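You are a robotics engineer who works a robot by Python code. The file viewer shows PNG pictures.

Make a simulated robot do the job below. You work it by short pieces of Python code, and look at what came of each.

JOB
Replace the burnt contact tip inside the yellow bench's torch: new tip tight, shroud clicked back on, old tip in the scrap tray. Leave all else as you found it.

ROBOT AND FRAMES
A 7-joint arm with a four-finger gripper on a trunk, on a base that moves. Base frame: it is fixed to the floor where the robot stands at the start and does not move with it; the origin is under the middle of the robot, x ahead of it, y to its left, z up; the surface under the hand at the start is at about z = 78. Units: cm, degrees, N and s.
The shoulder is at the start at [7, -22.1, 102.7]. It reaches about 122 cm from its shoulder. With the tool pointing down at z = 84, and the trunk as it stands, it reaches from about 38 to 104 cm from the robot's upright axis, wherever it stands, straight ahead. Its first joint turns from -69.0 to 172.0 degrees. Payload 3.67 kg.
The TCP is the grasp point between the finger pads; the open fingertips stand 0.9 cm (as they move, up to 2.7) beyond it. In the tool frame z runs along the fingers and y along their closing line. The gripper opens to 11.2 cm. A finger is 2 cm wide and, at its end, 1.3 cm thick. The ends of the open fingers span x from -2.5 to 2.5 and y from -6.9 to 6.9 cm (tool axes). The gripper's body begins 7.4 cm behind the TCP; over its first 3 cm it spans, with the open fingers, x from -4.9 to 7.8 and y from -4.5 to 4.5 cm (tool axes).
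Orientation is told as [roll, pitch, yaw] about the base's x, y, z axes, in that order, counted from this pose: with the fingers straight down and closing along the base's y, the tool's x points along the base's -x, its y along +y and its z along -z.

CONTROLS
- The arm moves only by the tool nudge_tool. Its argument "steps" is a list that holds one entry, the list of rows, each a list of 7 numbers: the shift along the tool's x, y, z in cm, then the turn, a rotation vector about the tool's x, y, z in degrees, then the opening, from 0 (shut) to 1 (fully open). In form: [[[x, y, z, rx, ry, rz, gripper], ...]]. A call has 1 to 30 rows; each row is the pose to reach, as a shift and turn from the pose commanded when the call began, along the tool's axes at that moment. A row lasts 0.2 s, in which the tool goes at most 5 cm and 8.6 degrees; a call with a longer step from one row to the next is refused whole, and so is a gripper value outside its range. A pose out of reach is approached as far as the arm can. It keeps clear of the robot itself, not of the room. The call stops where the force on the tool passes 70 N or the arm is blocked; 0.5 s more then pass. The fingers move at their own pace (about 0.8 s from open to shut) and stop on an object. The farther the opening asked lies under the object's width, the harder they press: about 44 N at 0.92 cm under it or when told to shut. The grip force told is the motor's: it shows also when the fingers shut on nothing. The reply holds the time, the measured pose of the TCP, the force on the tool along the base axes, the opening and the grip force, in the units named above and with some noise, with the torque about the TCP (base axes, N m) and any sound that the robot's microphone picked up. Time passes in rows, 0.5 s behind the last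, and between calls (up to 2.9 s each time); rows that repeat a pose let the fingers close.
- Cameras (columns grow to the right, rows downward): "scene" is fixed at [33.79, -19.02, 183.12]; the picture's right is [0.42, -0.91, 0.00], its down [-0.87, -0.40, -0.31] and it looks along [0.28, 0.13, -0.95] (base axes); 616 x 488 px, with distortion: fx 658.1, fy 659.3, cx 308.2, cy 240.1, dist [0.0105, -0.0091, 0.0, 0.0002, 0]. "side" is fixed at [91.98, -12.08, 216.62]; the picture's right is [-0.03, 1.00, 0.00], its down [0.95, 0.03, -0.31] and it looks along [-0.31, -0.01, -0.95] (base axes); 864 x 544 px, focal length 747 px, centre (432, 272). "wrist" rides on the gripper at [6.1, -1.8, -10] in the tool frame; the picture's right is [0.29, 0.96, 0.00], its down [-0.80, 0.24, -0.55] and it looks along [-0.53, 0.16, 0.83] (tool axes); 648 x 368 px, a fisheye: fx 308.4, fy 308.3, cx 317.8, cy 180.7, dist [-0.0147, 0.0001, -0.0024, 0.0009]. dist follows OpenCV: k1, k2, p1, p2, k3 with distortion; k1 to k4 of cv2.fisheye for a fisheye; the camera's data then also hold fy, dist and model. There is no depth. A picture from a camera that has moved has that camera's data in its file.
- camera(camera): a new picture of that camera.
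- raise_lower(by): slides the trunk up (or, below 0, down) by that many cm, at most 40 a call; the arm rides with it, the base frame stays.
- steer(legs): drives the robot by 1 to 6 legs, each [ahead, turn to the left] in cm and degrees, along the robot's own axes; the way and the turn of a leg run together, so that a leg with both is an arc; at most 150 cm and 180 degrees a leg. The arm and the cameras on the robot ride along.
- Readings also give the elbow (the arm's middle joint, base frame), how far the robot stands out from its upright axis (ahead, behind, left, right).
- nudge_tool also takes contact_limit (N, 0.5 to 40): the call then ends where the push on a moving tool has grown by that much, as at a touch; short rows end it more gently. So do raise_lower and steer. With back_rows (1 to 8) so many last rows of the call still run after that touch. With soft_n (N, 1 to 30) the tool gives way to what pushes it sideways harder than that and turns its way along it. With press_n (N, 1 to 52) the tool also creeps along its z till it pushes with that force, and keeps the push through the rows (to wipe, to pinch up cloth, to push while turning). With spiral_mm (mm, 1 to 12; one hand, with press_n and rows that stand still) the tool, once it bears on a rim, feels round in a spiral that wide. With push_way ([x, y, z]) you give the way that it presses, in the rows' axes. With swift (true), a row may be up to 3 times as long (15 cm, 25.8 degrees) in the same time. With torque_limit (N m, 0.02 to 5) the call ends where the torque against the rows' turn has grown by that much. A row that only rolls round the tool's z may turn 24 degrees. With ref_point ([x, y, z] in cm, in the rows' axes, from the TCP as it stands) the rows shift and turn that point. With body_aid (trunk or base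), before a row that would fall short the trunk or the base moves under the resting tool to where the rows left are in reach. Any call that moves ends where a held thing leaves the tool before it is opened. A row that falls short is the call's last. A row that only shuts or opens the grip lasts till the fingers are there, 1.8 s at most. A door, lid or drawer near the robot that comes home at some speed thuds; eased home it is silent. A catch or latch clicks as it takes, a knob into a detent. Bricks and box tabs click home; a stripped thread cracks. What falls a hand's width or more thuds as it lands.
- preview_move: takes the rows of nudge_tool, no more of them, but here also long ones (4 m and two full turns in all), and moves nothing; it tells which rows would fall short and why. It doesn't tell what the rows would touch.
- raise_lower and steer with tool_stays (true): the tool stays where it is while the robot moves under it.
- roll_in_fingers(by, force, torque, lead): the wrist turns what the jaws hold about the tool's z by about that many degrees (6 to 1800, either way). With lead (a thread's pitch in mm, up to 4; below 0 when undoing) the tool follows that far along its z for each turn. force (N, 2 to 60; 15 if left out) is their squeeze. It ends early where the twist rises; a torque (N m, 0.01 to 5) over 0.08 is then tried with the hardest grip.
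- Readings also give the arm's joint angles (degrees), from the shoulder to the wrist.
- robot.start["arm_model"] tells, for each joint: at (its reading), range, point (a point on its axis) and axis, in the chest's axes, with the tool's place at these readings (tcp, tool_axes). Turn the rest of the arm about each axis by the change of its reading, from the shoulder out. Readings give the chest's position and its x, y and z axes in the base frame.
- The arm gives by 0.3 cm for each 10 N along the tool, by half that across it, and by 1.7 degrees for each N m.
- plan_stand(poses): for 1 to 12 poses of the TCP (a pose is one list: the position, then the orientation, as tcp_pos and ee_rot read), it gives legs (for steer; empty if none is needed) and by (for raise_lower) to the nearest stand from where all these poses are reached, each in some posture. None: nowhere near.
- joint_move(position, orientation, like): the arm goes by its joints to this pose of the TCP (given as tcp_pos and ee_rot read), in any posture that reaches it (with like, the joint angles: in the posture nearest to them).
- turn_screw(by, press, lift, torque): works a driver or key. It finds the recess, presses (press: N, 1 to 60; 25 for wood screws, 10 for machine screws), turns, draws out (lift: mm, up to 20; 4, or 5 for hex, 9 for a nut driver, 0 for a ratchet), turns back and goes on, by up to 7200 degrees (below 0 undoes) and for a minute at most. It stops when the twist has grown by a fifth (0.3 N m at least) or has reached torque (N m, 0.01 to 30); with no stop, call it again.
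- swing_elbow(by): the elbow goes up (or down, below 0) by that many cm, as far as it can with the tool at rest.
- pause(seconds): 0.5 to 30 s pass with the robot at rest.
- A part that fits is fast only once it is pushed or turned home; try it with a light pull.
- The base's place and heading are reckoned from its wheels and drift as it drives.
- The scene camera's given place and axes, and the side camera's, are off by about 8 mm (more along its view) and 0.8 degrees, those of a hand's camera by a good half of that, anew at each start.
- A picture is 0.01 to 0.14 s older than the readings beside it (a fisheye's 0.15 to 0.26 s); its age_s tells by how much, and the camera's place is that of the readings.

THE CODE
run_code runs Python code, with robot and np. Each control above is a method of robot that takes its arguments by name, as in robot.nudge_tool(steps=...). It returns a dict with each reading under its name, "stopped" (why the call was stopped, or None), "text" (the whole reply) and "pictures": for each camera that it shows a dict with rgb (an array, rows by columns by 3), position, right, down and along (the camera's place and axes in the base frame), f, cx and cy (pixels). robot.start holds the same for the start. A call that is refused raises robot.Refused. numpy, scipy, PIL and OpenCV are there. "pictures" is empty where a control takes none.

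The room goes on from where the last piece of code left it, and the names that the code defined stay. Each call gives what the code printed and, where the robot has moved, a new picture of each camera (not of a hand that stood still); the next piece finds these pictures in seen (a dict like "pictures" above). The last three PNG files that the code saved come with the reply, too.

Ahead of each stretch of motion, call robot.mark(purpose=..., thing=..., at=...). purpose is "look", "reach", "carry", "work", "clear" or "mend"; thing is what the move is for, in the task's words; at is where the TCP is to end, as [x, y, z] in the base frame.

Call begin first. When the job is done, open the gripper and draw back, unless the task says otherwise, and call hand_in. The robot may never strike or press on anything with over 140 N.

Request:
begin()

```text
The code runs in /workdir/runs/start0.
time_s: 0.0
tcp_pos: [64.68, -34.71, 119.49]
ee_rot: [0.0, 0.0, 0.0]
contact_force: [-0.1, -0.1, -0.3]
moment: [0.0, 0.01, 0.0]
grip_width: 11.22
gripper_force: 0.0
joint angles: [169.6, -1.8, -15.8, 98.9, 4.7, -71.6, -16.7]
elbow: [20.04, -21.39, 153.09]
trunk travel left (down, up): [-47.5, 36.5]
robot x, y, heading: [0.12, 0.07, -0.1]
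stands out: [70.3, 28.0, 30.0, 42.5]
chest position: [-0.08, -0.11, 102.67]
chest axes: [[1.0, 0.0, -0.0001], [0.0, 1.0, 0.0003], [0.0001, -0.0003, 1.0]]
at 0 s; pictures: scene, wrist, side
```

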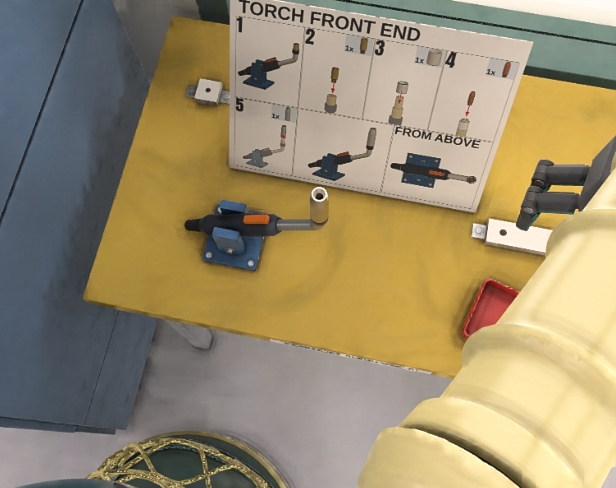

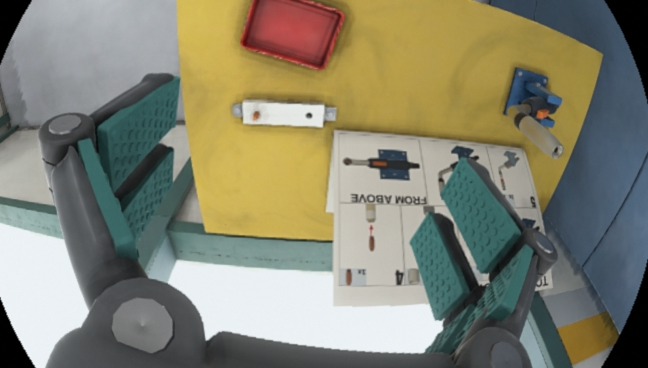

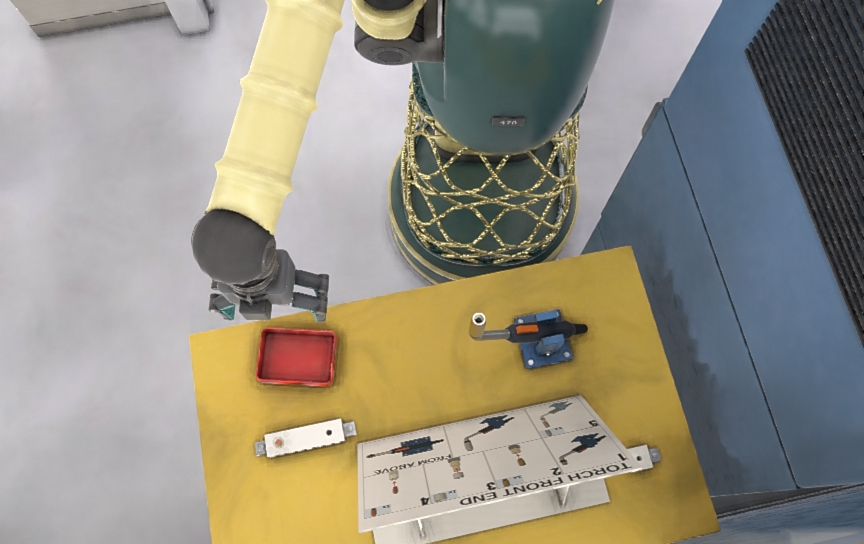

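```python
from PIL import Image
import cv2, json
S=robot.start
print(S.keys())
for k,p in S['pictures'].items():
    print(k,{a:(b if a!='rgb' else b.shape) for a,b in p.items()})
print(S['arm_model'])
def crop(p,box,s,name):
    im=Image.fromarray(p['rgb'] if isinstance(p,dict) else p).crop(box)
    im=im.resize((int(im.width*s),int(im.height*s)),Image.BICUBIC); im.save(name)
crop(S['pictures']['scene'],(220,0,540,220),4,'a.png')
crop(S['pictures']['scene'],(170,160,370,290),6,'b.png')
crop(S['pictures']['side'],(230,290,680,544),3,'c.png')
```

```text
dict_keys(['stopped', 'text', 'time_s', 'tcp_pos', 'ee_rot', 'contact_force', 'moment', 'grip_width', 'gripper_force', 'joint angles', 'elbow', 'trunk travel left (down, up)', 'robot x, y, heading', 'stands out', 'chest position', 'chest axes', 'pictures', 'arm_model'])
scene {'position': array([ 33.79, -19.02, 183.12]), 'right': array([ 0.4167, -0.909 ,  0.    ]), 'down': array([-0.8652, -0.3966, -0.3067]), 'along': array([ 0.2788,  0.1278, -0.9518]), 'f': 658.1, 'cx': 308.2, 'cy': 240.1, 'fy': 659.3, 'dist': array([ 0.0105, -0.0091,  0.    ,  0.0002,  0.    ]), 'model': 'radial', 'age_s': 0.039, 'rgb': (488, 616, 3)}
wrist {'position': array([ 58.55, -36.56, 129.27]), 'right': array([-2.871e-01,  9.579e-01,  9.000e-04]), 'down': array([0.7981, 0.2387, 0.5533]), 'along': array([ 0.5298,  0.1595, -0.833 ]), 'f': 308.4, 'cx': 317.8, 'cy': 180.7, 'fy': 308.3, 'dist': array([-0.0147,  0.0001, -0.0024,  0.0009]), 'model': 'fisheye', 'age_s': 0.252, 'rgb': (368, 648, 3)}
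side {'position': array([ 91.98, -12.08, 216.62]), 'right': array([-0.0286,  0.9996,  0.    ]), 'down': array([ 0.951 ,  0.0272, -0.3079]), 'along': array([-0.3078, -0.0088, -0.9514]), 'f': 747.3, 'cx': 432.0, 'cy': 272.0, 'age_s': 0.051, 'rgb': (544, 864, 3)}
{'at': [169.6, -1.8, -15.78, 98.85, 4.75, -71.65, -16.74], 'range': [[-66.0, 170.0], [-23.0, 147.0], [-147.0, 147.0], [2.0, 144.0], [-164.0, 164.0], [-115.0, 115.0], [-172.0, 172.0]], 'point': [[6.99, -13.58, 0.01], [6.99, -22.12, 0.02], [9.8, -21.62, 15.35], [19.83, -21.46, 50.53], [34.98, -25.7, 49.16], [64.65, -34.63, 38.89], [64.65, -34.63, 33.39]], 'axis': [[0.0, -1.0, 0.0003], [0.9836, -0.0001, -0.1805], [0.1804, 0.0317, 0.9831], [0.2621, 0.9618, -0.0791], [0.909, -0.2735, -0.3145], [-0.288, -0.9576, 0.0005], [0.0002, -0.0006, -1.0]], 'slides': [False, False, False, False, False, False, False], 'tcp': [64.65, -34.64, 16.74], 'tool_axes': [[-1.0, 0.0001, -0.0002], [0.0001, 1.0, -0.0006], [0.0002, -0.0006, -1.0]]}
at 0 s; pictures: a.png, b.png, c.png
```

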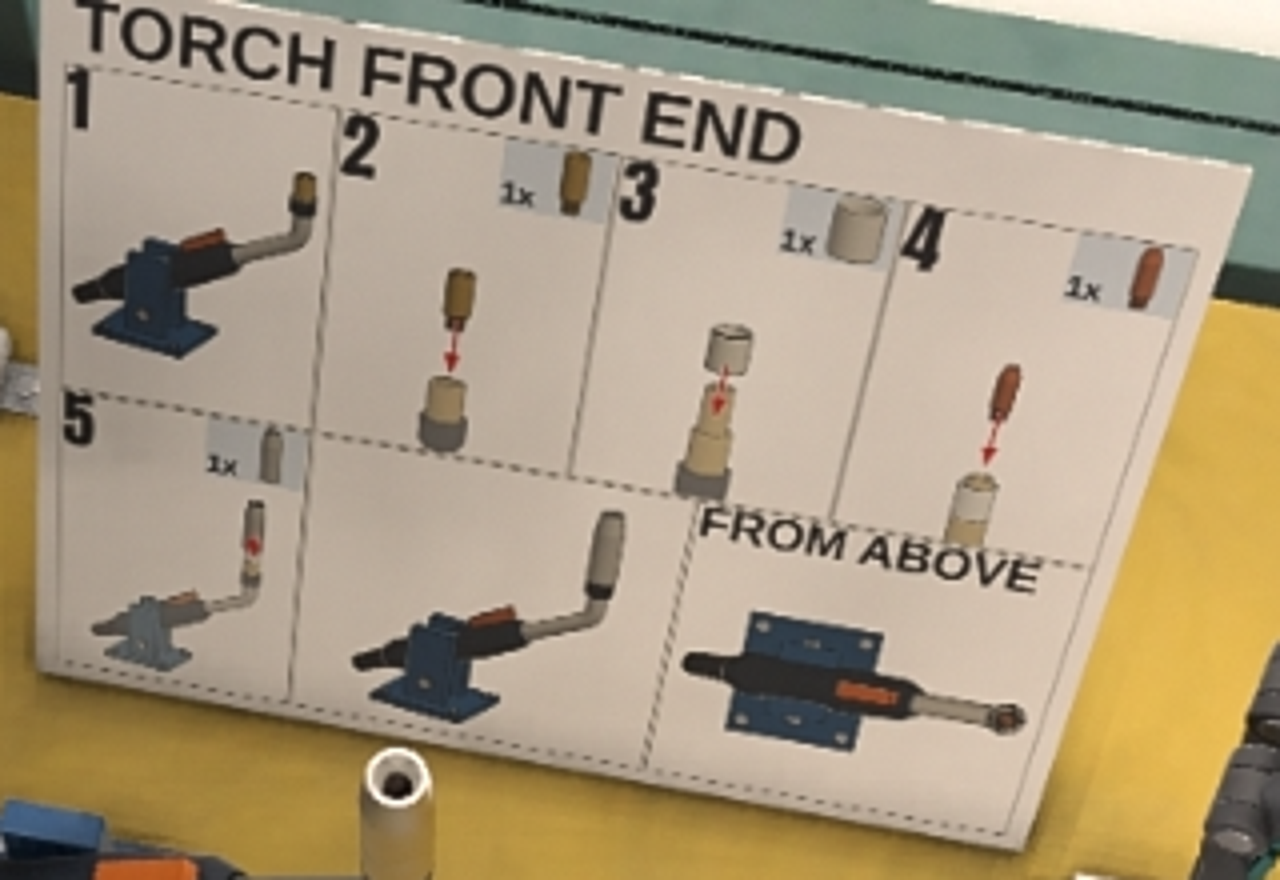

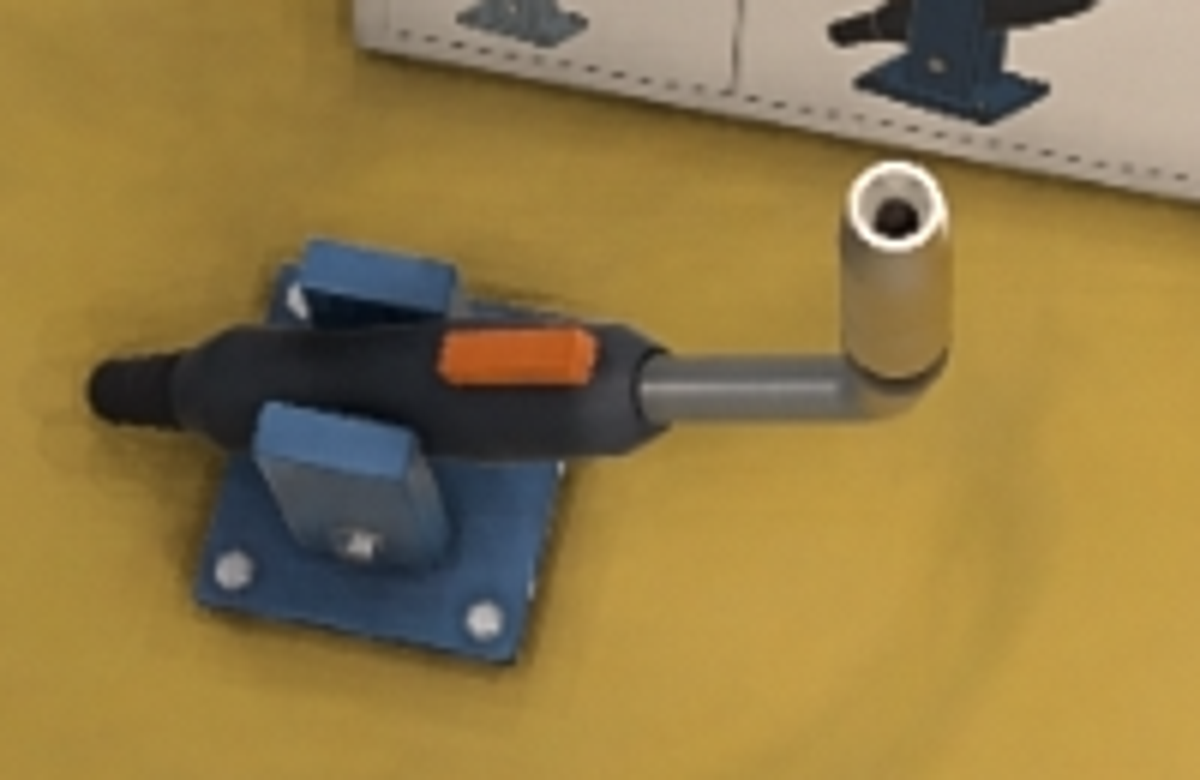

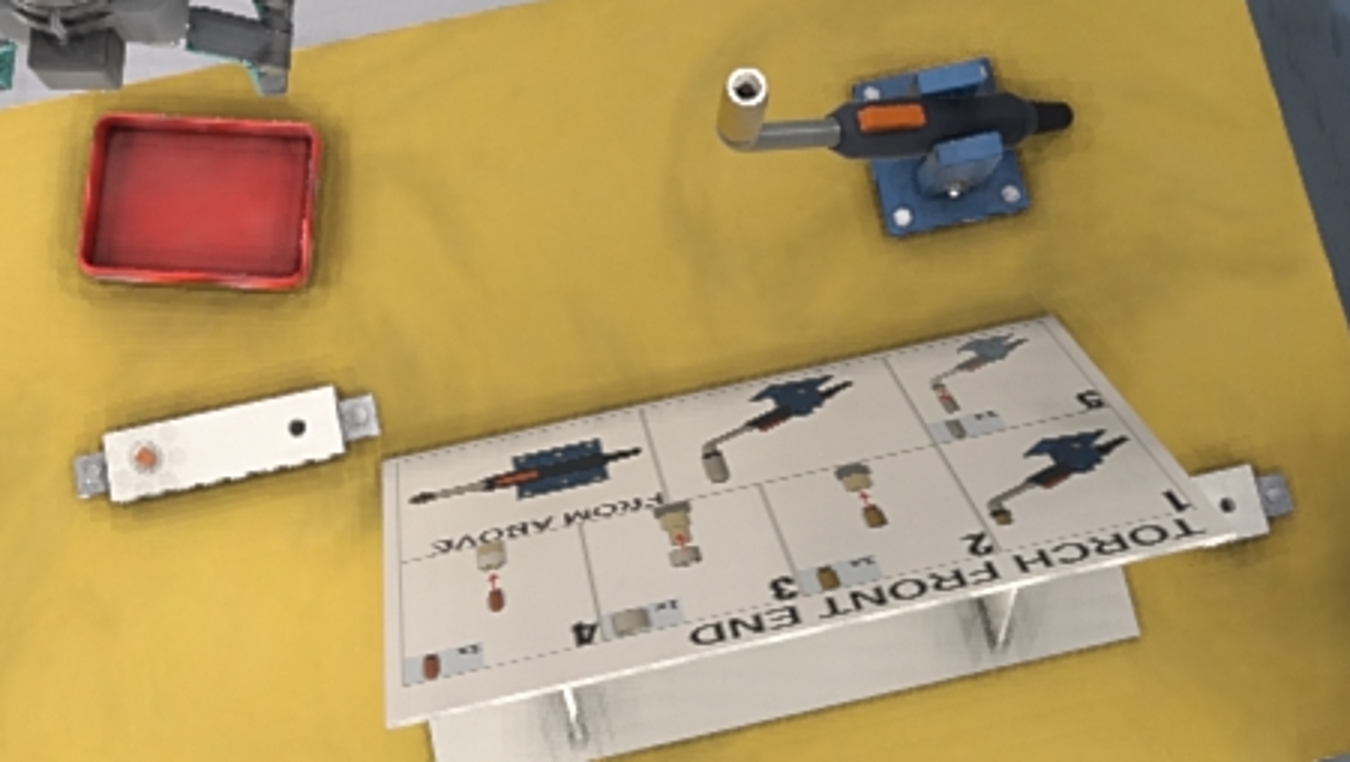

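```python
from scipy.spatial.transform import Rotation as Rot
def avgpic(cam,n=8):
    ims=[];
    for i in range(n):
        r=robot.camera(camera=cam); p=r['pictures'][cam]; ims.append(p['rgb'].astype(float))
    q=dict(p); q['rgb']=np.clip(np.mean(ims,0),0,255).astype(np.uint8); q['rd']={k:v for k,v in r.items() if k!='pictures'}
    return q
def Kof(p): return np.array([[p['f'],0,p['cx']],[0,p.get('fy',p['f']),p['cy']],[0,0,1.]])
def Rof(p): return np.array([p['right'],p['down'],p['along']],float)
def ray(p,uv):
    pt=np.array([[uv]],float)
    if p.get('model')=='fisheye': n=cv2.fisheye.undistortPoints(pt,Kof(p),np.array(p['dist'],float))[0,0]
    elif 'dist' in p: n=cv2.undistortPoints(pt,Kof(p),np.array(p['dist'],float))[0,0]
    else: n=np.array([(uv[0]-p['cx'])/p['f'],(uv[1]-p['cy'])/p['f']])
    d=Rof(p).T@np.array([n[0],n[1],1.]); return np.array(p['position'],float),d/np.linalg.norm(d)
def proj(p,X):
    X=np.atleast_2d(np.array(X,float)); c=(X-np.array(p['position']))@Rof(p).T
    if p.get('model')=='fisheye':
        r=np.hypot(c[:,0],c[:,1]); th=np.arctan2(r,c[:,2]); k=p['dist']
        td=th*(1+k[0]*th**2+k[1]*th**4+k[2]*th**6+k[3]*th**8); s=td/np.maximum(r,1e-9)
        return np.c_[p['f']*c[:,0]*s+p['cx'],p['fy']*c[:,1]*s+p['cy']]
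    d=np.array(p.get('dist',np.zeros(5)),float)
    return cv2.projectPoints(c,np.zeros(3),np.zeros(3),Kof(p),d)[0][:,0]
def onz(p,uv,z):
    o,d=ray(p,uv); return o+d*(z-o[2])/d[2]
def tri(obs):
    A=np.zeros((3,3));b=np.zeros(3)
    R=[ray(p,uv) for p,uv in obs]
    for o,d in R:
        M=np.eye(3)-np.outer(d,d);A+=M;b+=M@o
    X=np.linalg.solve(A,b)
    return X,[float(np.linalg.norm(np.cross(X-o,d))) for o,d in R]
def zoom(p,box,s,name,pts=None,grid=10):
    a=p['rgb'] if isinstance(p,dict) else p
    x0,y0,x1,y1=box
    im=cv2.resize(a[y0:y1,x0:x1],None,fx=s,fy=s,interpolation=cv2.INTER_CUBIC).copy()
    if grid:
        for x in range((x0//grid+1)*grid,x1,grid):
            X=int((x-x0+.5)*s); cv2.line(im,(X,0),(X,8),(255,0,255),1); cv2.putText(im,str(x),(X-12,20),0,.38,(255,0,255),1)
        for y in range((y0//grid+1)*grid,y1,grid):
            Y=int((y-y0+.5)*s); cv2.line(im,(0,Y),(8,Y),(255,0,255),1); cv2.putText(im,str(y),(10,Y+4),0,.38,(255,0,255),1)
    if pts is not None:
        for u,v in pts: cv2.circle(im,(int((u-x0+.5)*s),int((v-y0+.5)*s)),2,(0,255,0),-1)
    if name: Image.fromarray(im).save(name)
    return im
sc0=avgpic('scene');sd0=avgpic('side');w0=avgpic('wrist')
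print(w0['rd'])
zoom(sc0,(280,170,360,250),12,'a.png')
zoom(sd0,(440,295,540,360),12,'b.png')
zoom(w0,(215,80,355,150),9,'c.png')
```

```text
{'stopped': None, 'text': 'taken', 'taken': ''}
at 0 s; pictures: a.png, b.png, c.png
```

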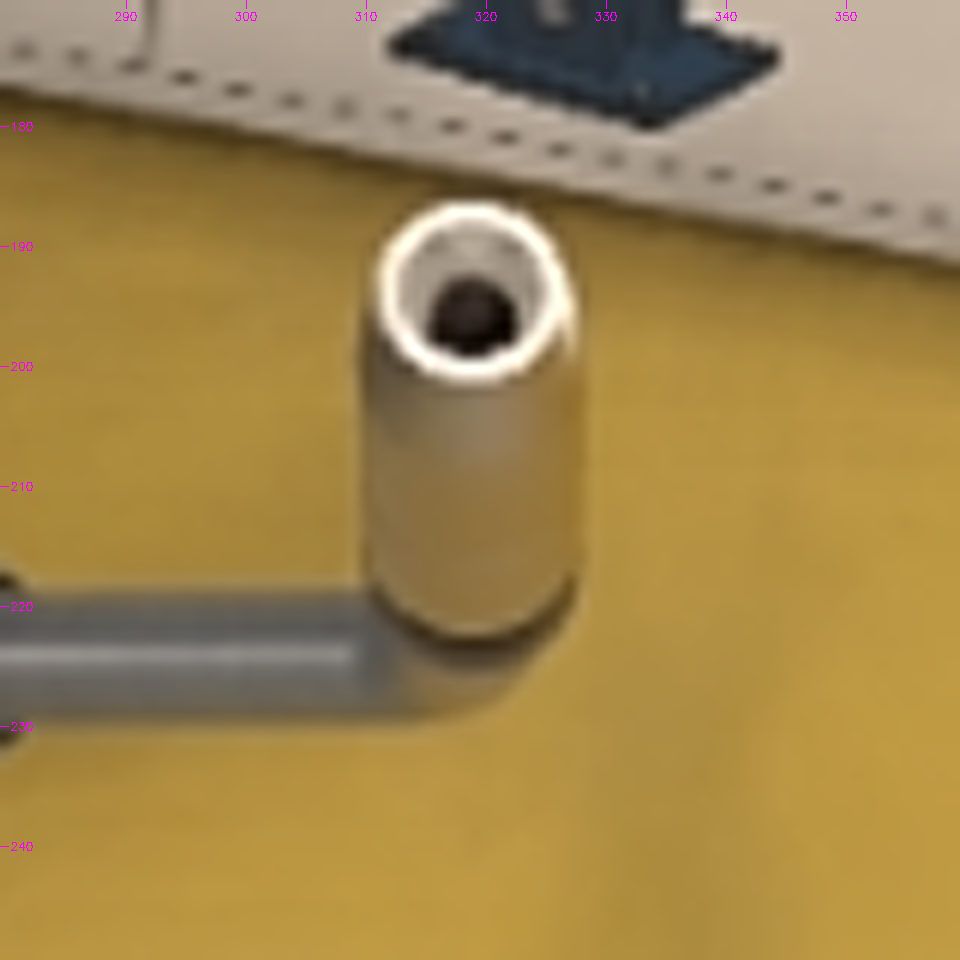

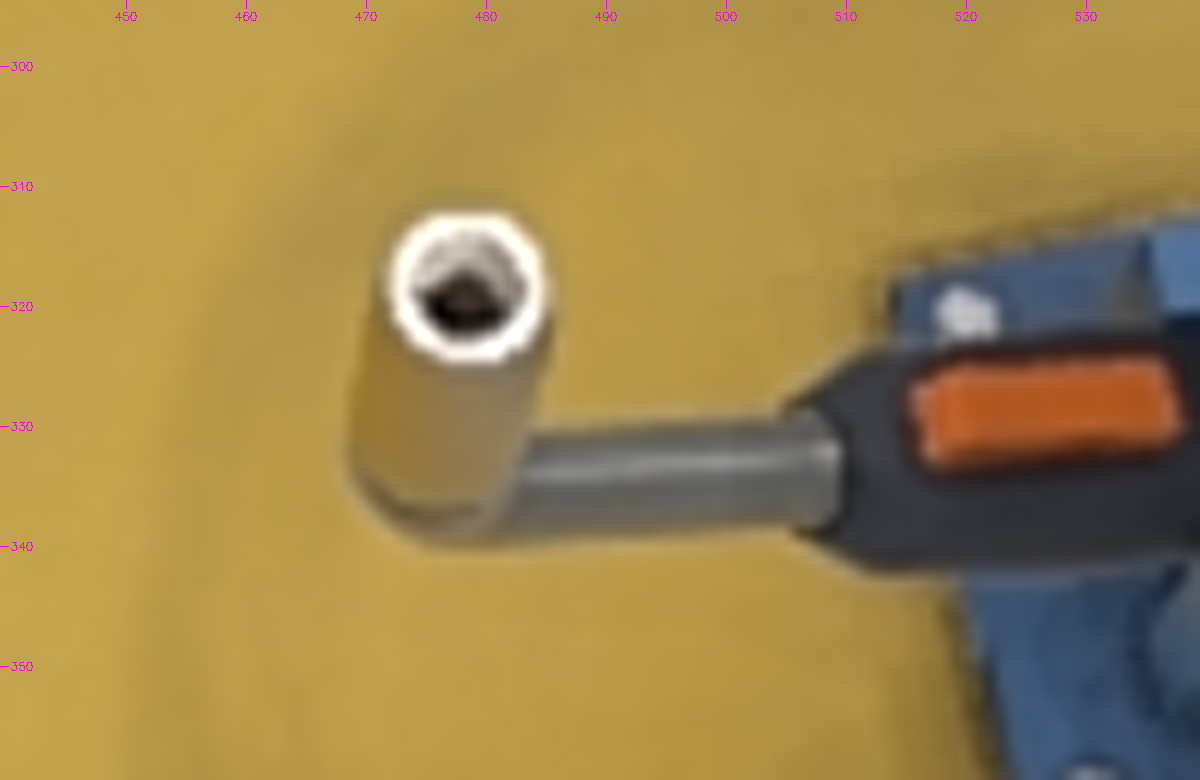

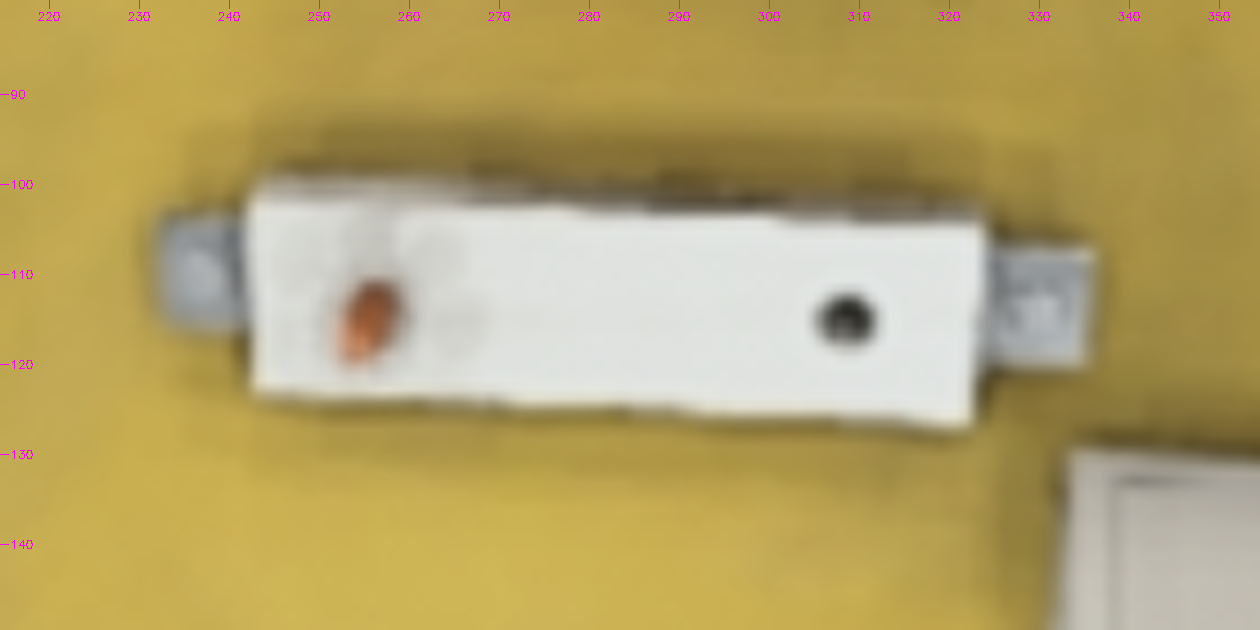

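```python
zoom(w0,(490,55,590,170),9,'a.png')
zoom(sd0,(245,315,375,470),6,'b.png')
zoom(sc0,(450,140,616,350),5,'c.png')
print(tri([(sc0,(318.7,193.7)),(sd0,(478.5,318.4))]))
print(tri([(sc0,(318.7,193.7)),(sd0,(478.5,318.4)),(w0,(557,151))]))
```

```text
(array([ 63.08464102,  -6.36965338, 104.23211418]), [0.6758597512993573, 0.6758597512993546])
(array([ 62.89313249,  -6.35498895, 104.23387517]), [0.7399421732272528, 0.6582756439133386, 0.35067392082079224])
at 0 s; pictures: a.png, b.png, c.png
```

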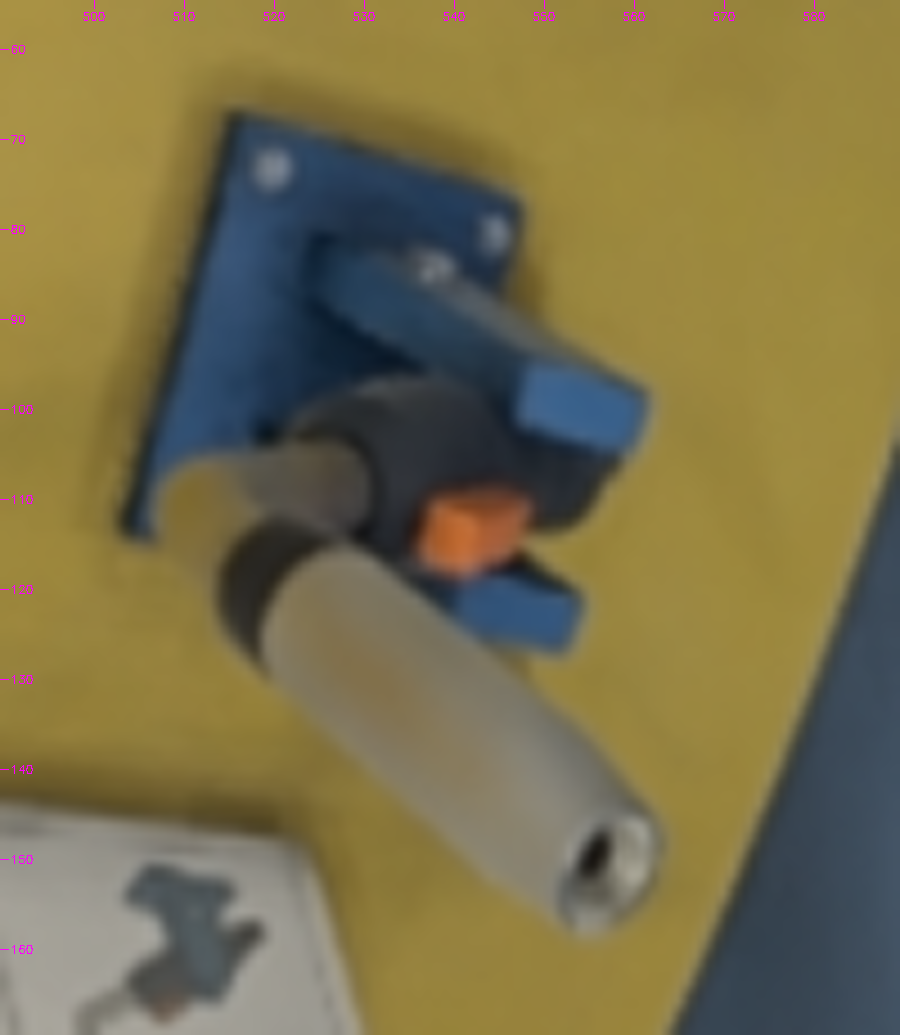

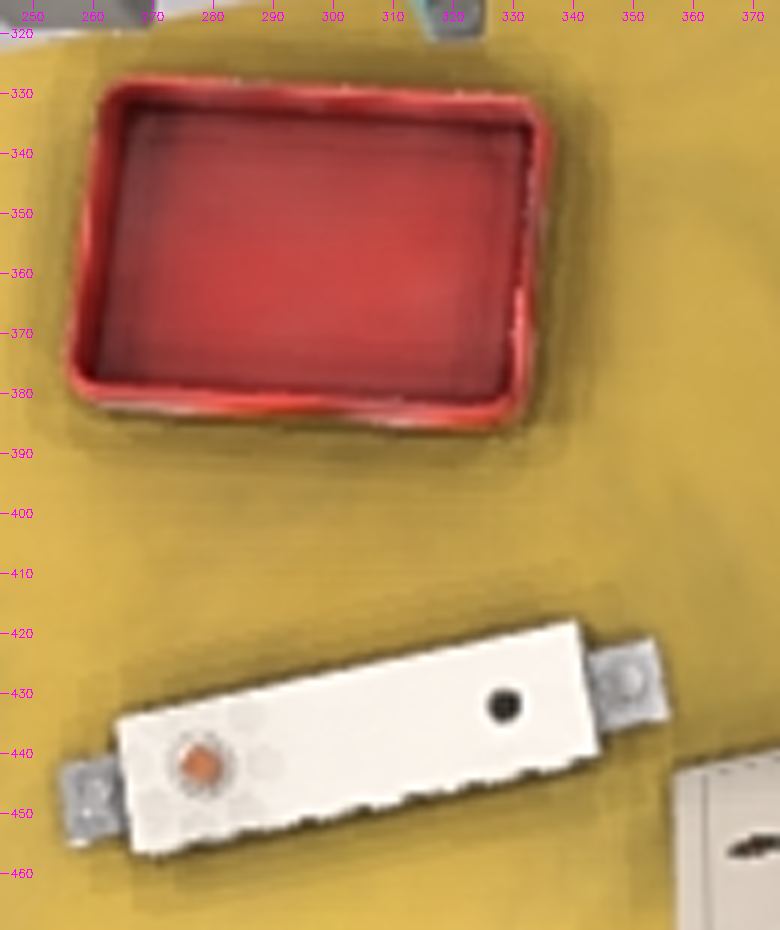

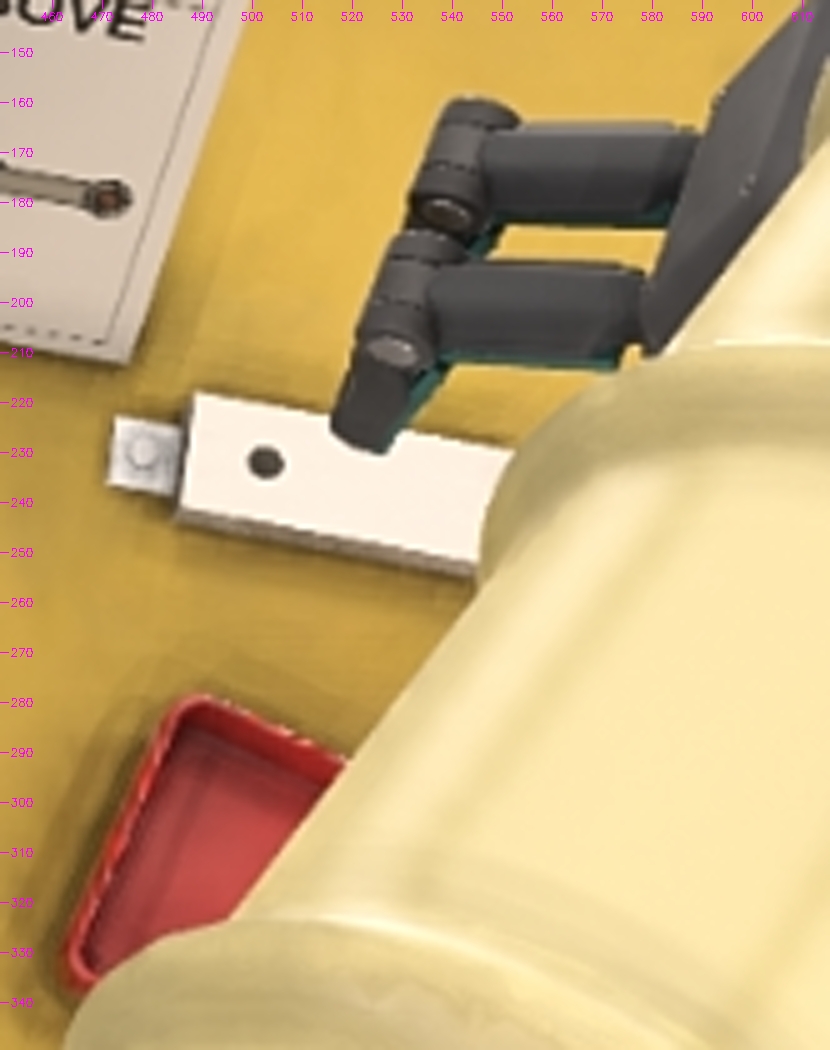

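```python
zoom(sc0,(180,190,290,280),9,'a.png')
zoom(sd0,(500,295,600,380),10,'b.png')
zoom(sc0,(170,60,250,120),10,'c.png')
```

```text
at 0 s; pictures: a.png, b.png, c.png
```

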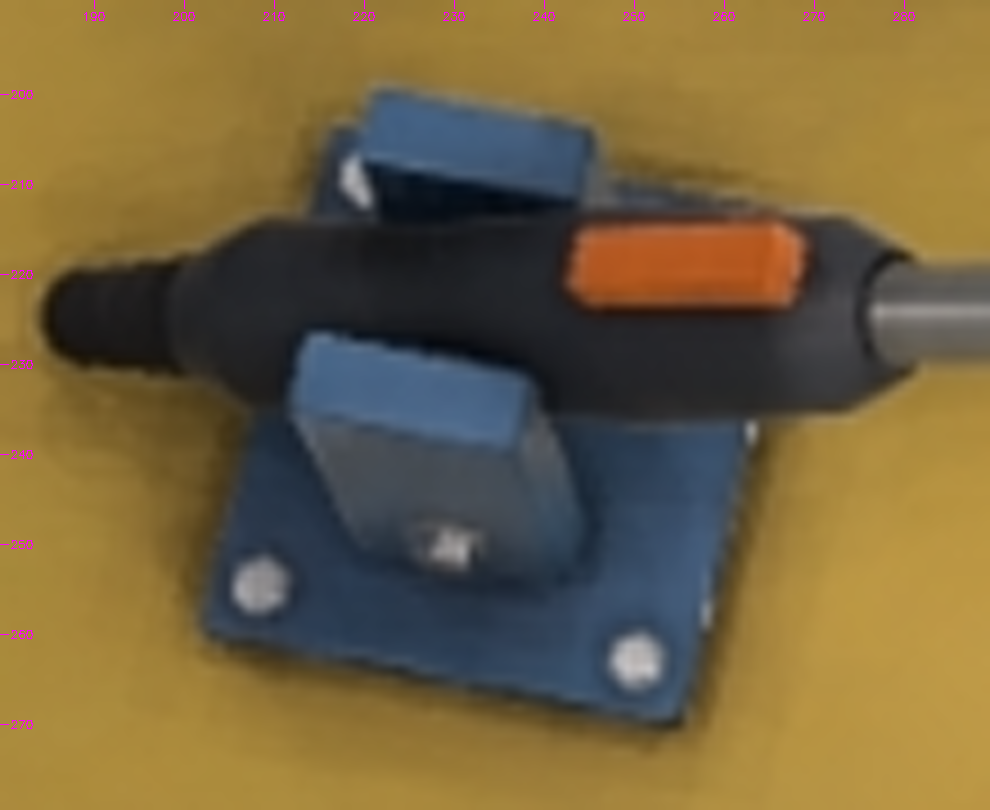

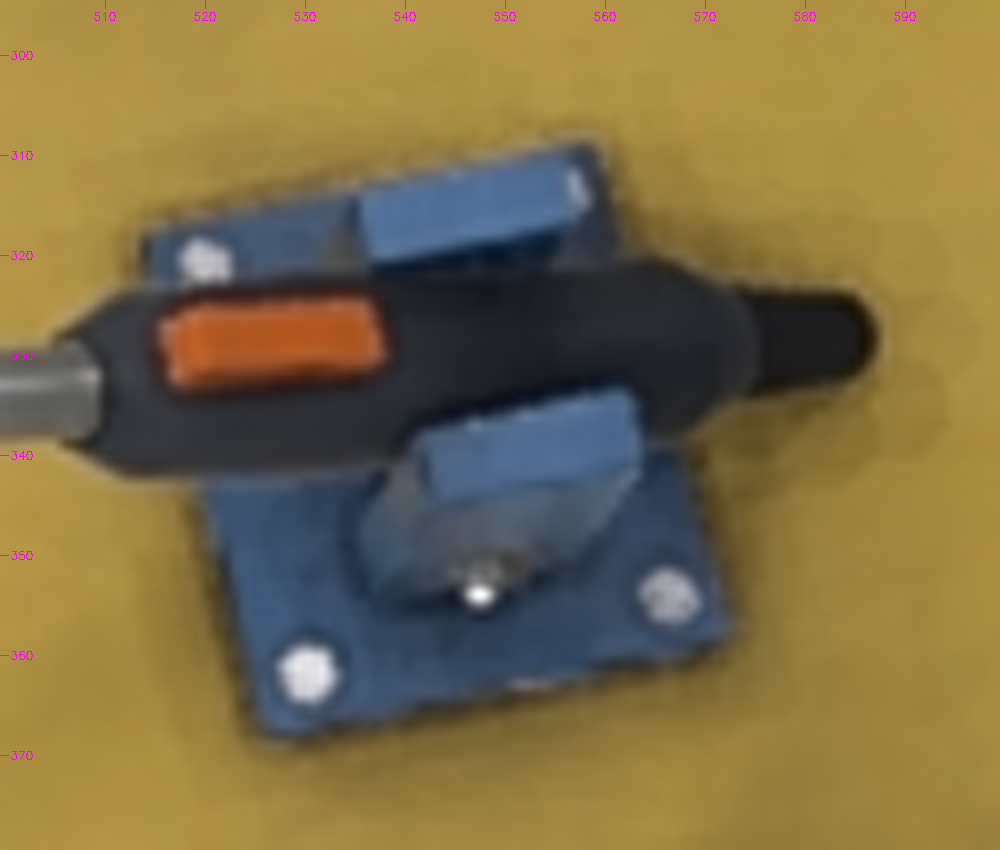

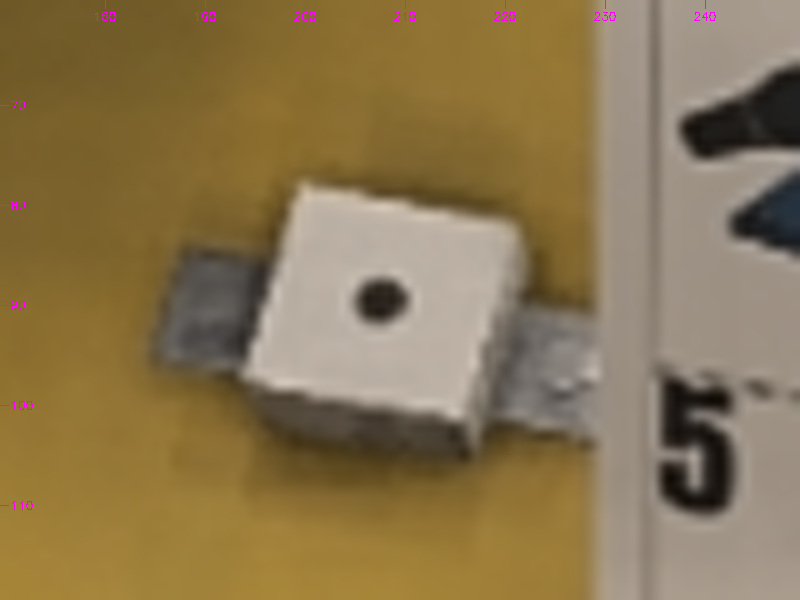

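```python
zoom(w0,(0,40,324,368),3.5 if False else 3,'a.png',grid=20)
zoom(w0,(324,120,648,368),4,'b.png',grid=20)
zoom(sd0,(180,200,350,335),7,'c.png')
```

```text
at 0 s; pictures: a.png, b.png, c.png
```

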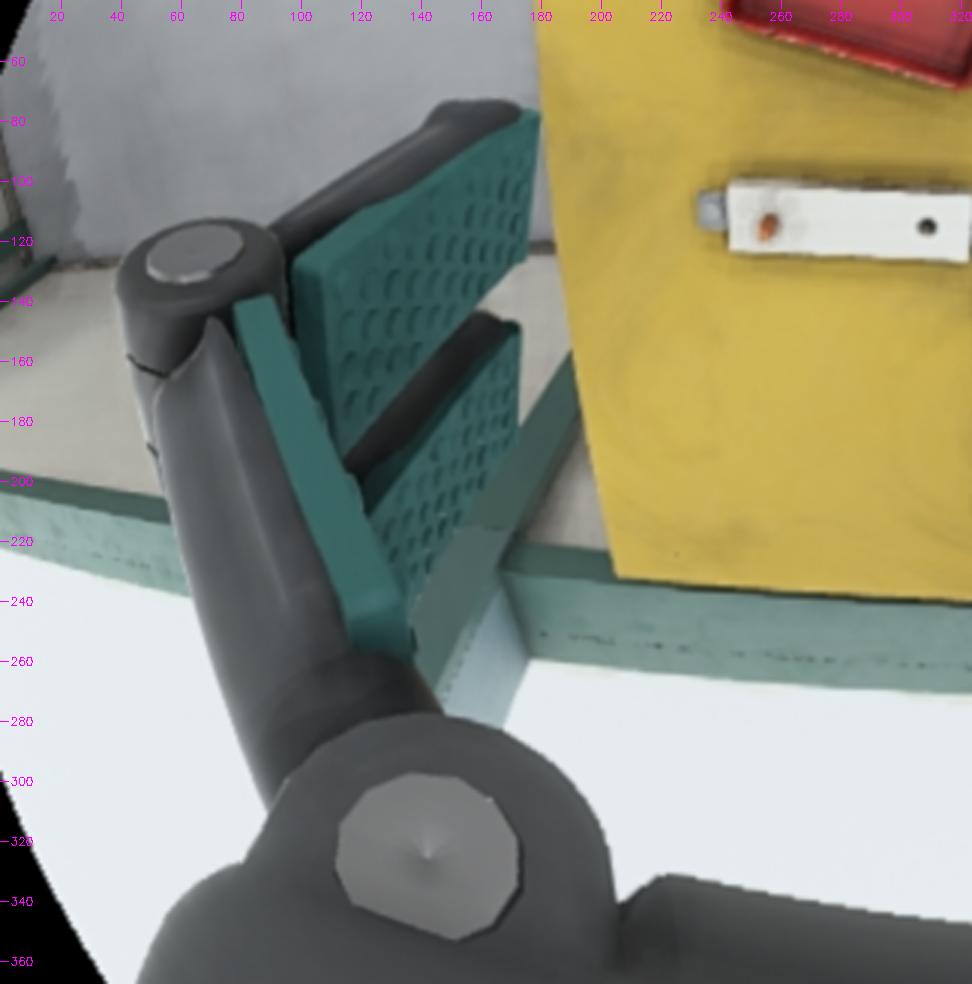

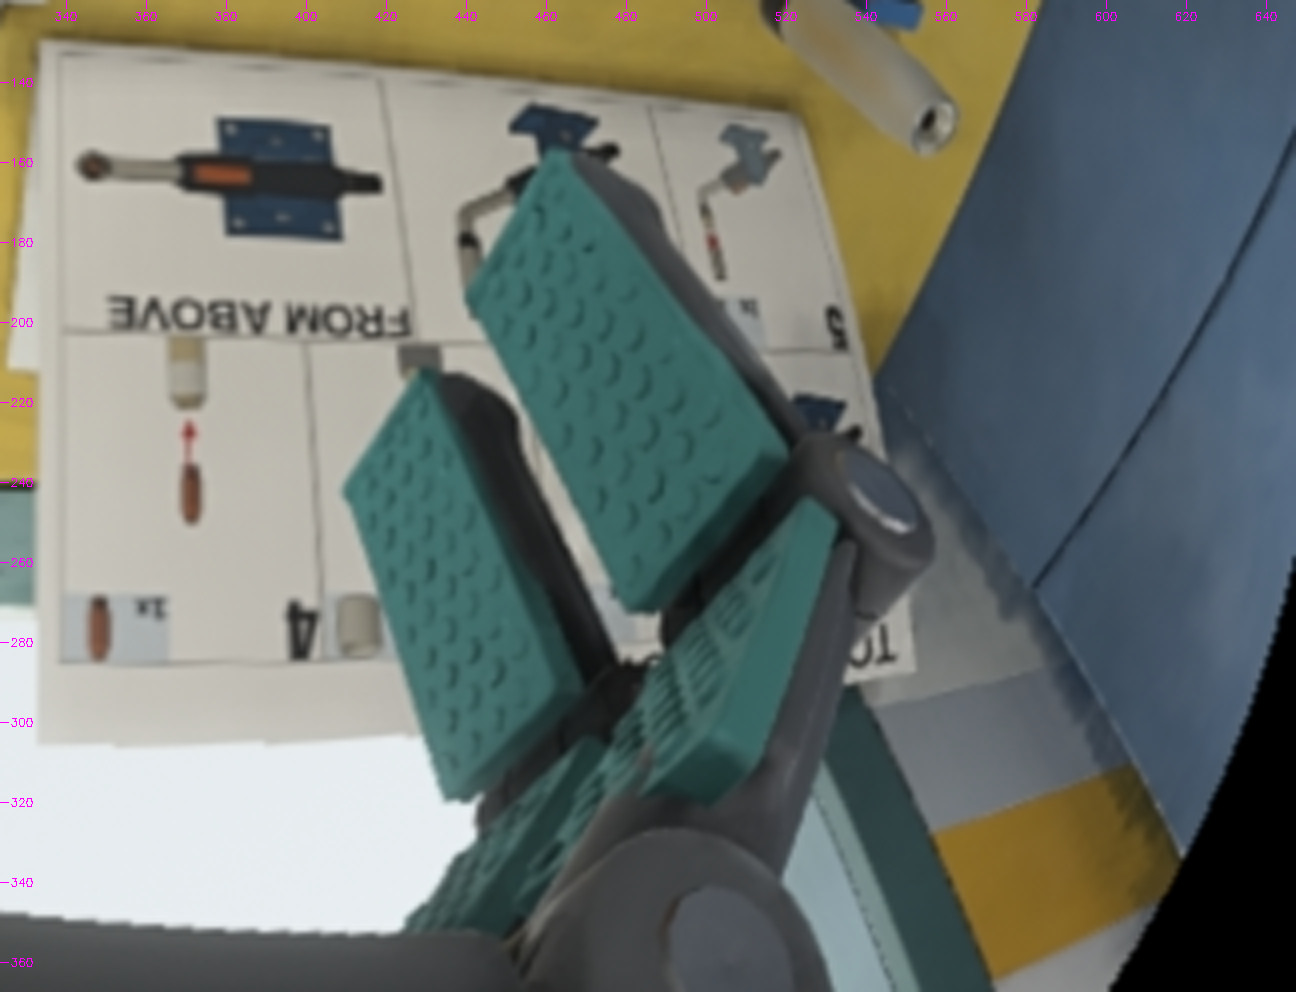

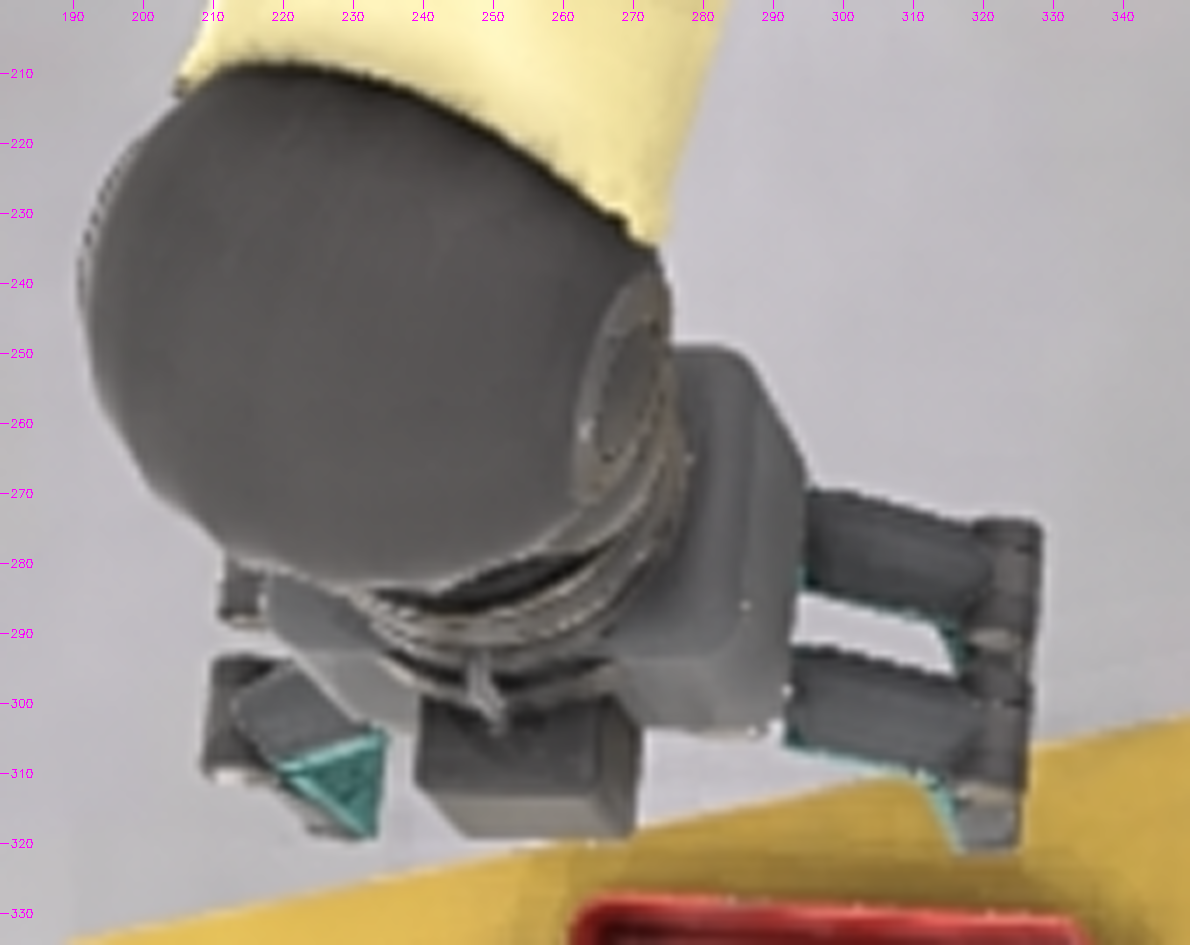

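```python
R0=np.diag([-1.,1,-1])
def Rtool(rpy): return Rot.from_euler('xyz',rpy,degrees=True).as_matrix()@R0
Rt=Rtool(S['ee_rot']); T=np.array(S['tcp_pos'])
print('cam in tool',Rt.T@(w0['position']-T),(Rof(w0)@Rt).round(4))
wt=dict(w0); wt['position']=np.array([6.1,-1.8,-10.]); M=Rof(w0)@Rt; wt['right'],wt['down'],wt['along']=M
for uv,y in [((461,157),5.6),((440,194),5.6),((429,211),5.6),((409,242),5.6),((520,232),5.6),((478,271),5.6),((469,293),5.6),((435,319),5.6),((179,78),-5.6),((175,126),-5.6),((173,148),-5.6),((108,130),-5.6)]:
    o,d=ray(wt,uv); print(uv,(o+d*(y-o[1])/d[1]).round(2))
P={'shroud':[(sc0,(318.7,193.7)),(sd0,(478.5,318.4)),(w0,(557,151.3))],
'hole':[(sc0,(502.8,232)),(sd0,(328.5,432)),(w0,(308.6,115.1))],
'scrL':[(sc0,(478,230)),(sd0,(349.3,428.3)),(w0,(330,114.3))],
'scrR':[(sd0,(260,448)),(w0,(237,109.5))],
'b1':[(sc0,(250.2,262.9)),(sd0,(520.1,320.5)),(w0,(519.8,73.2))],
'b2':[(sc0,(208.4,254.5)),(w0,(544.5,80.3))],
'h2':[(sc0,(207.5,89.6)),(sd0,(639,458.3))],
'c1':[(sc0,(488.5,218.3)),(sd0,(344.3,440)),(w0,(322.7,127))],
'c2':[(sc0,(486.5,241.5)),(sd0,(340.7,418)),(w0,(324,104.5))],
'cardR':[(sc0,(475.5,212)),(sd0,(357,443)),(w0,(333.5,129.5))],
'cardL':[(sc0,(229.5,168)),(sd0,(581,395)),(w0,(523,148))],
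'bench':[(sc0,(84,298)),(sd0,(631,246)),(w0,(602,54))],
'cardTR':[(sc0,(533,42)),(sd0,(359,532)),(w0,(333,305))],
'tip':[(sd0,(277.7,442)),(w0,(254.2,118))],
}
for k,o in P.items():
    X,e=tri(o); print(k,X.round(2),np.round(e,2))
```

```text
cam in tool [ 6.13 -1.85 -9.78] [[ 2.871e-01  9.579e-01 -9.000e-04]
 [-7.981e-01  2.387e-01 -5.533e-01]
 [-5.298e-01  1.595e-01  8.330e-01]]
(461, 157) [2.31 5.6  0.45]
(440, 194) [0.34 5.6  0.44]
(429, 211) [-0.71  5.6   0.48]
(409, 242) [-2.78  5.6   0.5 ]
(520, 232) [ 2.53  5.6  -4.43]
(478, 271) [ 0.37  5.6  -4.09]
(469, 293) [-0.38  5.6  -4.47]
(435, 319) [-2.54  5.6  -4.17]
(179, 78) [ 2.66 -5.6  -0.48]
(175, 126) [ 0.8  -5.6  -0.41]
(173, 148) [-0.1  -5.6  -0.48]
(108, 130) [ 2.71 -5.6  -4.73]
shroud [ 62.9   -6.36 104.25] [0.74 0.66 0.33]
hole [ 78.34 -32.48  79.32] [1.48 1.3  0.57]
scrL [ 77.48 -28.81  78.24] [1.4  1.24 0.53]
scrR [ 81.42 -44.75  75.76] [0.68 0.68]
b1 [56.48  2.84 78.87] [0.87 0.8  0.46]
b2 [54.68  8.42 80.45] [0.19 0.19]
h2 [81.77 23.51 80.33] [0.84 0.84]
c1 [ 79.71 -29.51  79.35] [1.46 1.28 0.49]
c2 [ 75.74 -30.52  79.23] [1.55 1.37 0.58]
cardR [ 80.12 -27.29  78.42] [1.46 1.29 0.6 ]
cardL [70.34 13.93 78.18] [1.05 0.91 0.46]
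bench [40.21 25.14 77.63] [0.75 0.72 0.52]
cardTR [ 94.95 -23.51 104.58] [1.46 1.18 0.54]
tip [ 80.61 -40.83  79.43] [0.68 0.68]
at 0 s; pictures: none, as the robot has not moved
```

```python
from scipy.optimize import least_squares
def adj(p,v):
    q=dict(p); Rm=Rof(p); dR=Rot.from_rotvec(np.radians(v[3:6])).as_matrix()
    q['position']=np.array(p['position'])+Rm.T@v[:3]; q['right'],q['down'],q['along']=dR@Rm; return q
def bundle(P,extra=None):
    names=list(P); X0=np.array([tri(P[k])[0] for k in names])
    def cid(p): return 2 if p.get('model')=='fisheye' else (0 if 'dist' in p else 1)
    def f(x):
        V=x[:18].reshape(3,6); X=x[18:].reshape(-1,3); r=[]
        for k,Xk in zip(names,X):
            for p,uv in P[k]: r+=list((proj(adj(p,V[cid(p)]),Xk)[0]-uv)/0.6)
        for i,s in enumerate([1,1,.55]): r+=list(V[i]/(s*np.array([.46,.46,.8,.46,.46,.46])))
        if extra: r+=extra(dict(zip(names,X)),V)
        return np.array(r)
    s=least_squares(f,np.r_[np.zeros(18),X0.ravel()],loss='soft_l1')
    C=np.linalg.inv(s.jac.T@s.jac); sd=np.sqrt(np.diag(C))
    return s.x[:18].reshape(3,6),dict(zip(names,s.x[18:].reshape(-1,3))),dict(zip(names,sd[18:].reshape(-1,3))),s
P['shbot']=[(sc0,(318.8,213.5)),(sd0,(475.9,330.3)),(w0,(525,122.5))]
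V,X,SD,s=bundle(P,lambda X,V:[(X['bench'][2]-78)/.5,(X['cardL'][2]-X['cardR'][2])/.2,(X['scrL'][2]-X['scrR'][2])/.1,(X['b1'][2]-X['b2'][2])/.1])
print(V.round(2),s.cost)
for k in X: print(k,X[k].round(2),SD[k].round(2))

class St: pass
st=St(); st.p=np.array(S['tcp_pos'],float); st.R=Rtool(S['ee_rot']); st.g=1.0; st.last=S
def show(r):
    print({k:r[k] for k in r if k not in('pictures','text','chest axes','stands out','trunk travel left (down, up)','robot x, y, heading')})
def rowsfor(poses):
    out=[]
    for p,R,g in poses:
        out.append([*map(float,st.R.T@(np.array(p)-st.p)),*map(float,np.degrees(Rot.from_matrix(st.R.T@R).as_rotvec())),float(g)])
    return out
def sync(r):
    st.p=np.array(r['tcp_pos'],float); st.R=Rtool(r['ee_rot'])
def run(poses,**kw):
    r=robot.nudge_tool(steps=[rowsfor(poses)],**kw); st.last=r; st.g=poses[-1][2]
    if r['stopped'] or any(k in kw for k in('press_n','soft_n')): sync(r)
    else: st.p=np.array(poses[-1][0],float); st.R=poses[-1][1]
    return r
def path(way,yaw=None,g=None,v=4.0,n=None,rad=4.0,gwin=(0,1)):
    pts=[st.p]+[np.array(w,float) for w in way]; C=[pts[0]]
    for i in range(1,len(pts)-1):
        a,b,c=pts[i-1],pts[i],pts[i+1]
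        ra=min(rad,np.linalg.norm(b-a)/2); rc=min(rad,np.linalg.norm(c-b)/2)
        A=b+(a-b)/np.linalg.norm(a-b)*ra; B=b+(c-b)/np.linalg.norm(c-b)*rc
        C+=[(1-t)**2*A+2*t*(1-t)*b+t*t*B for t in np.linspace(0,1,12)]
    C.append(pts[-1]); C=np.array(C); L=np.r_[0,np.cumsum(np.linalg.norm(np.diff(C,axis=0),axis=1))]
    R1=st.R if yaw is None else Rtool([0,0,yaw]); rv=Rot.from_matrix(st.R.T@R1).as_rotvec()
    if n is None: n=int(max(3,np.ceil(1.5*L[-1]/v),np.ceil(1.5*np.degrees(np.linalg.norm(rv))/8)))
    g1=st.g if g is None else g; out=[]
    for i in range(1,n+1):
        t=i/n; u=3*t*t-2*t**3; w=np.clip((u-gwin[0])/(gwin[1]-gwin[0]),0,1)
        out.append((np.array([np.interp(u*L[-1],L,C[:,j]) for j in range(3)]),st.R@Rot.from_rotvec(rv*u).as_matrix(),st.g+(g1-st.g)*w))
    return out
pp=path([(62.9,-6.4,119),(62.9,-6.4,101),(62.9,-6.4,112),(62,-20,112),(62,-20,83),(64,-38,90),(80,-41,90),(80,-41,82)],n=30,rad=.1)
print(robot.preview_move(steps=[rowsfor(pp)])['text'])
```

```text
[[ 0.24 -0.03  1.59  0.17  0.77 -0.04]
 [-0.04 -0.08 -0.81 -0.33  0.36 -0.47]
 [ 0.07 -0.02 -0.09  0.16 -0.01  0.05]] 13.117556391968964
shroud [ 62.43  -6.45 104.5 ] [0.33 0.37 0.36]
hole [ 77.69 -32.35  79.73] [0.42 0.35 0.63]
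scrL [ 76.87 -28.72  78.47] [0.42 0.35 0.65]
scrR [ 80.62 -44.9   78.44] [0.44 0.37 0.65]
b1 [56.03  2.74 79.26] [0.42 0.5  0.51]
b2 [54.45  9.59 79.25] [0.43 0.55 0.52]
h2 [81.09 23.53 79.7 ] [0.47 0.66 0.59]
c1 [ 79.04 -29.41  79.74] [0.42 0.35 0.63]
c2 [ 75.11 -30.41  79.63] [0.41 0.35 0.63]
cardR [ 79.49 -27.21  78.7 ] [0.42 0.36 0.58]
cardL [69.8  13.7  78.61] [0.43 0.6  0.55]
bench [39.89 24.94 77.96] [0.51 0.65 0.45]
cardTR [ 94.23 -23.5  104.62] [0.44 0.33 0.39]
tip [ 79.86 -41.12  81.72] [0.43 0.36 0.66]
shbot [62.41 -6.47 96.91] [0.35 0.39 0.4 ]
would fall short: row 5, 6, 7, 8, 9, 10, 11, 12, 13, 14, 15, 16 (row 5: the arm would meet the robot's body; short by 2.0 cm and 0.0 degrees; another posture of the arm reaches the last pose; with body_aid the robot looks for a place from which the rows are in reach)
at 0 s; pictures: scene, wrist, side
```

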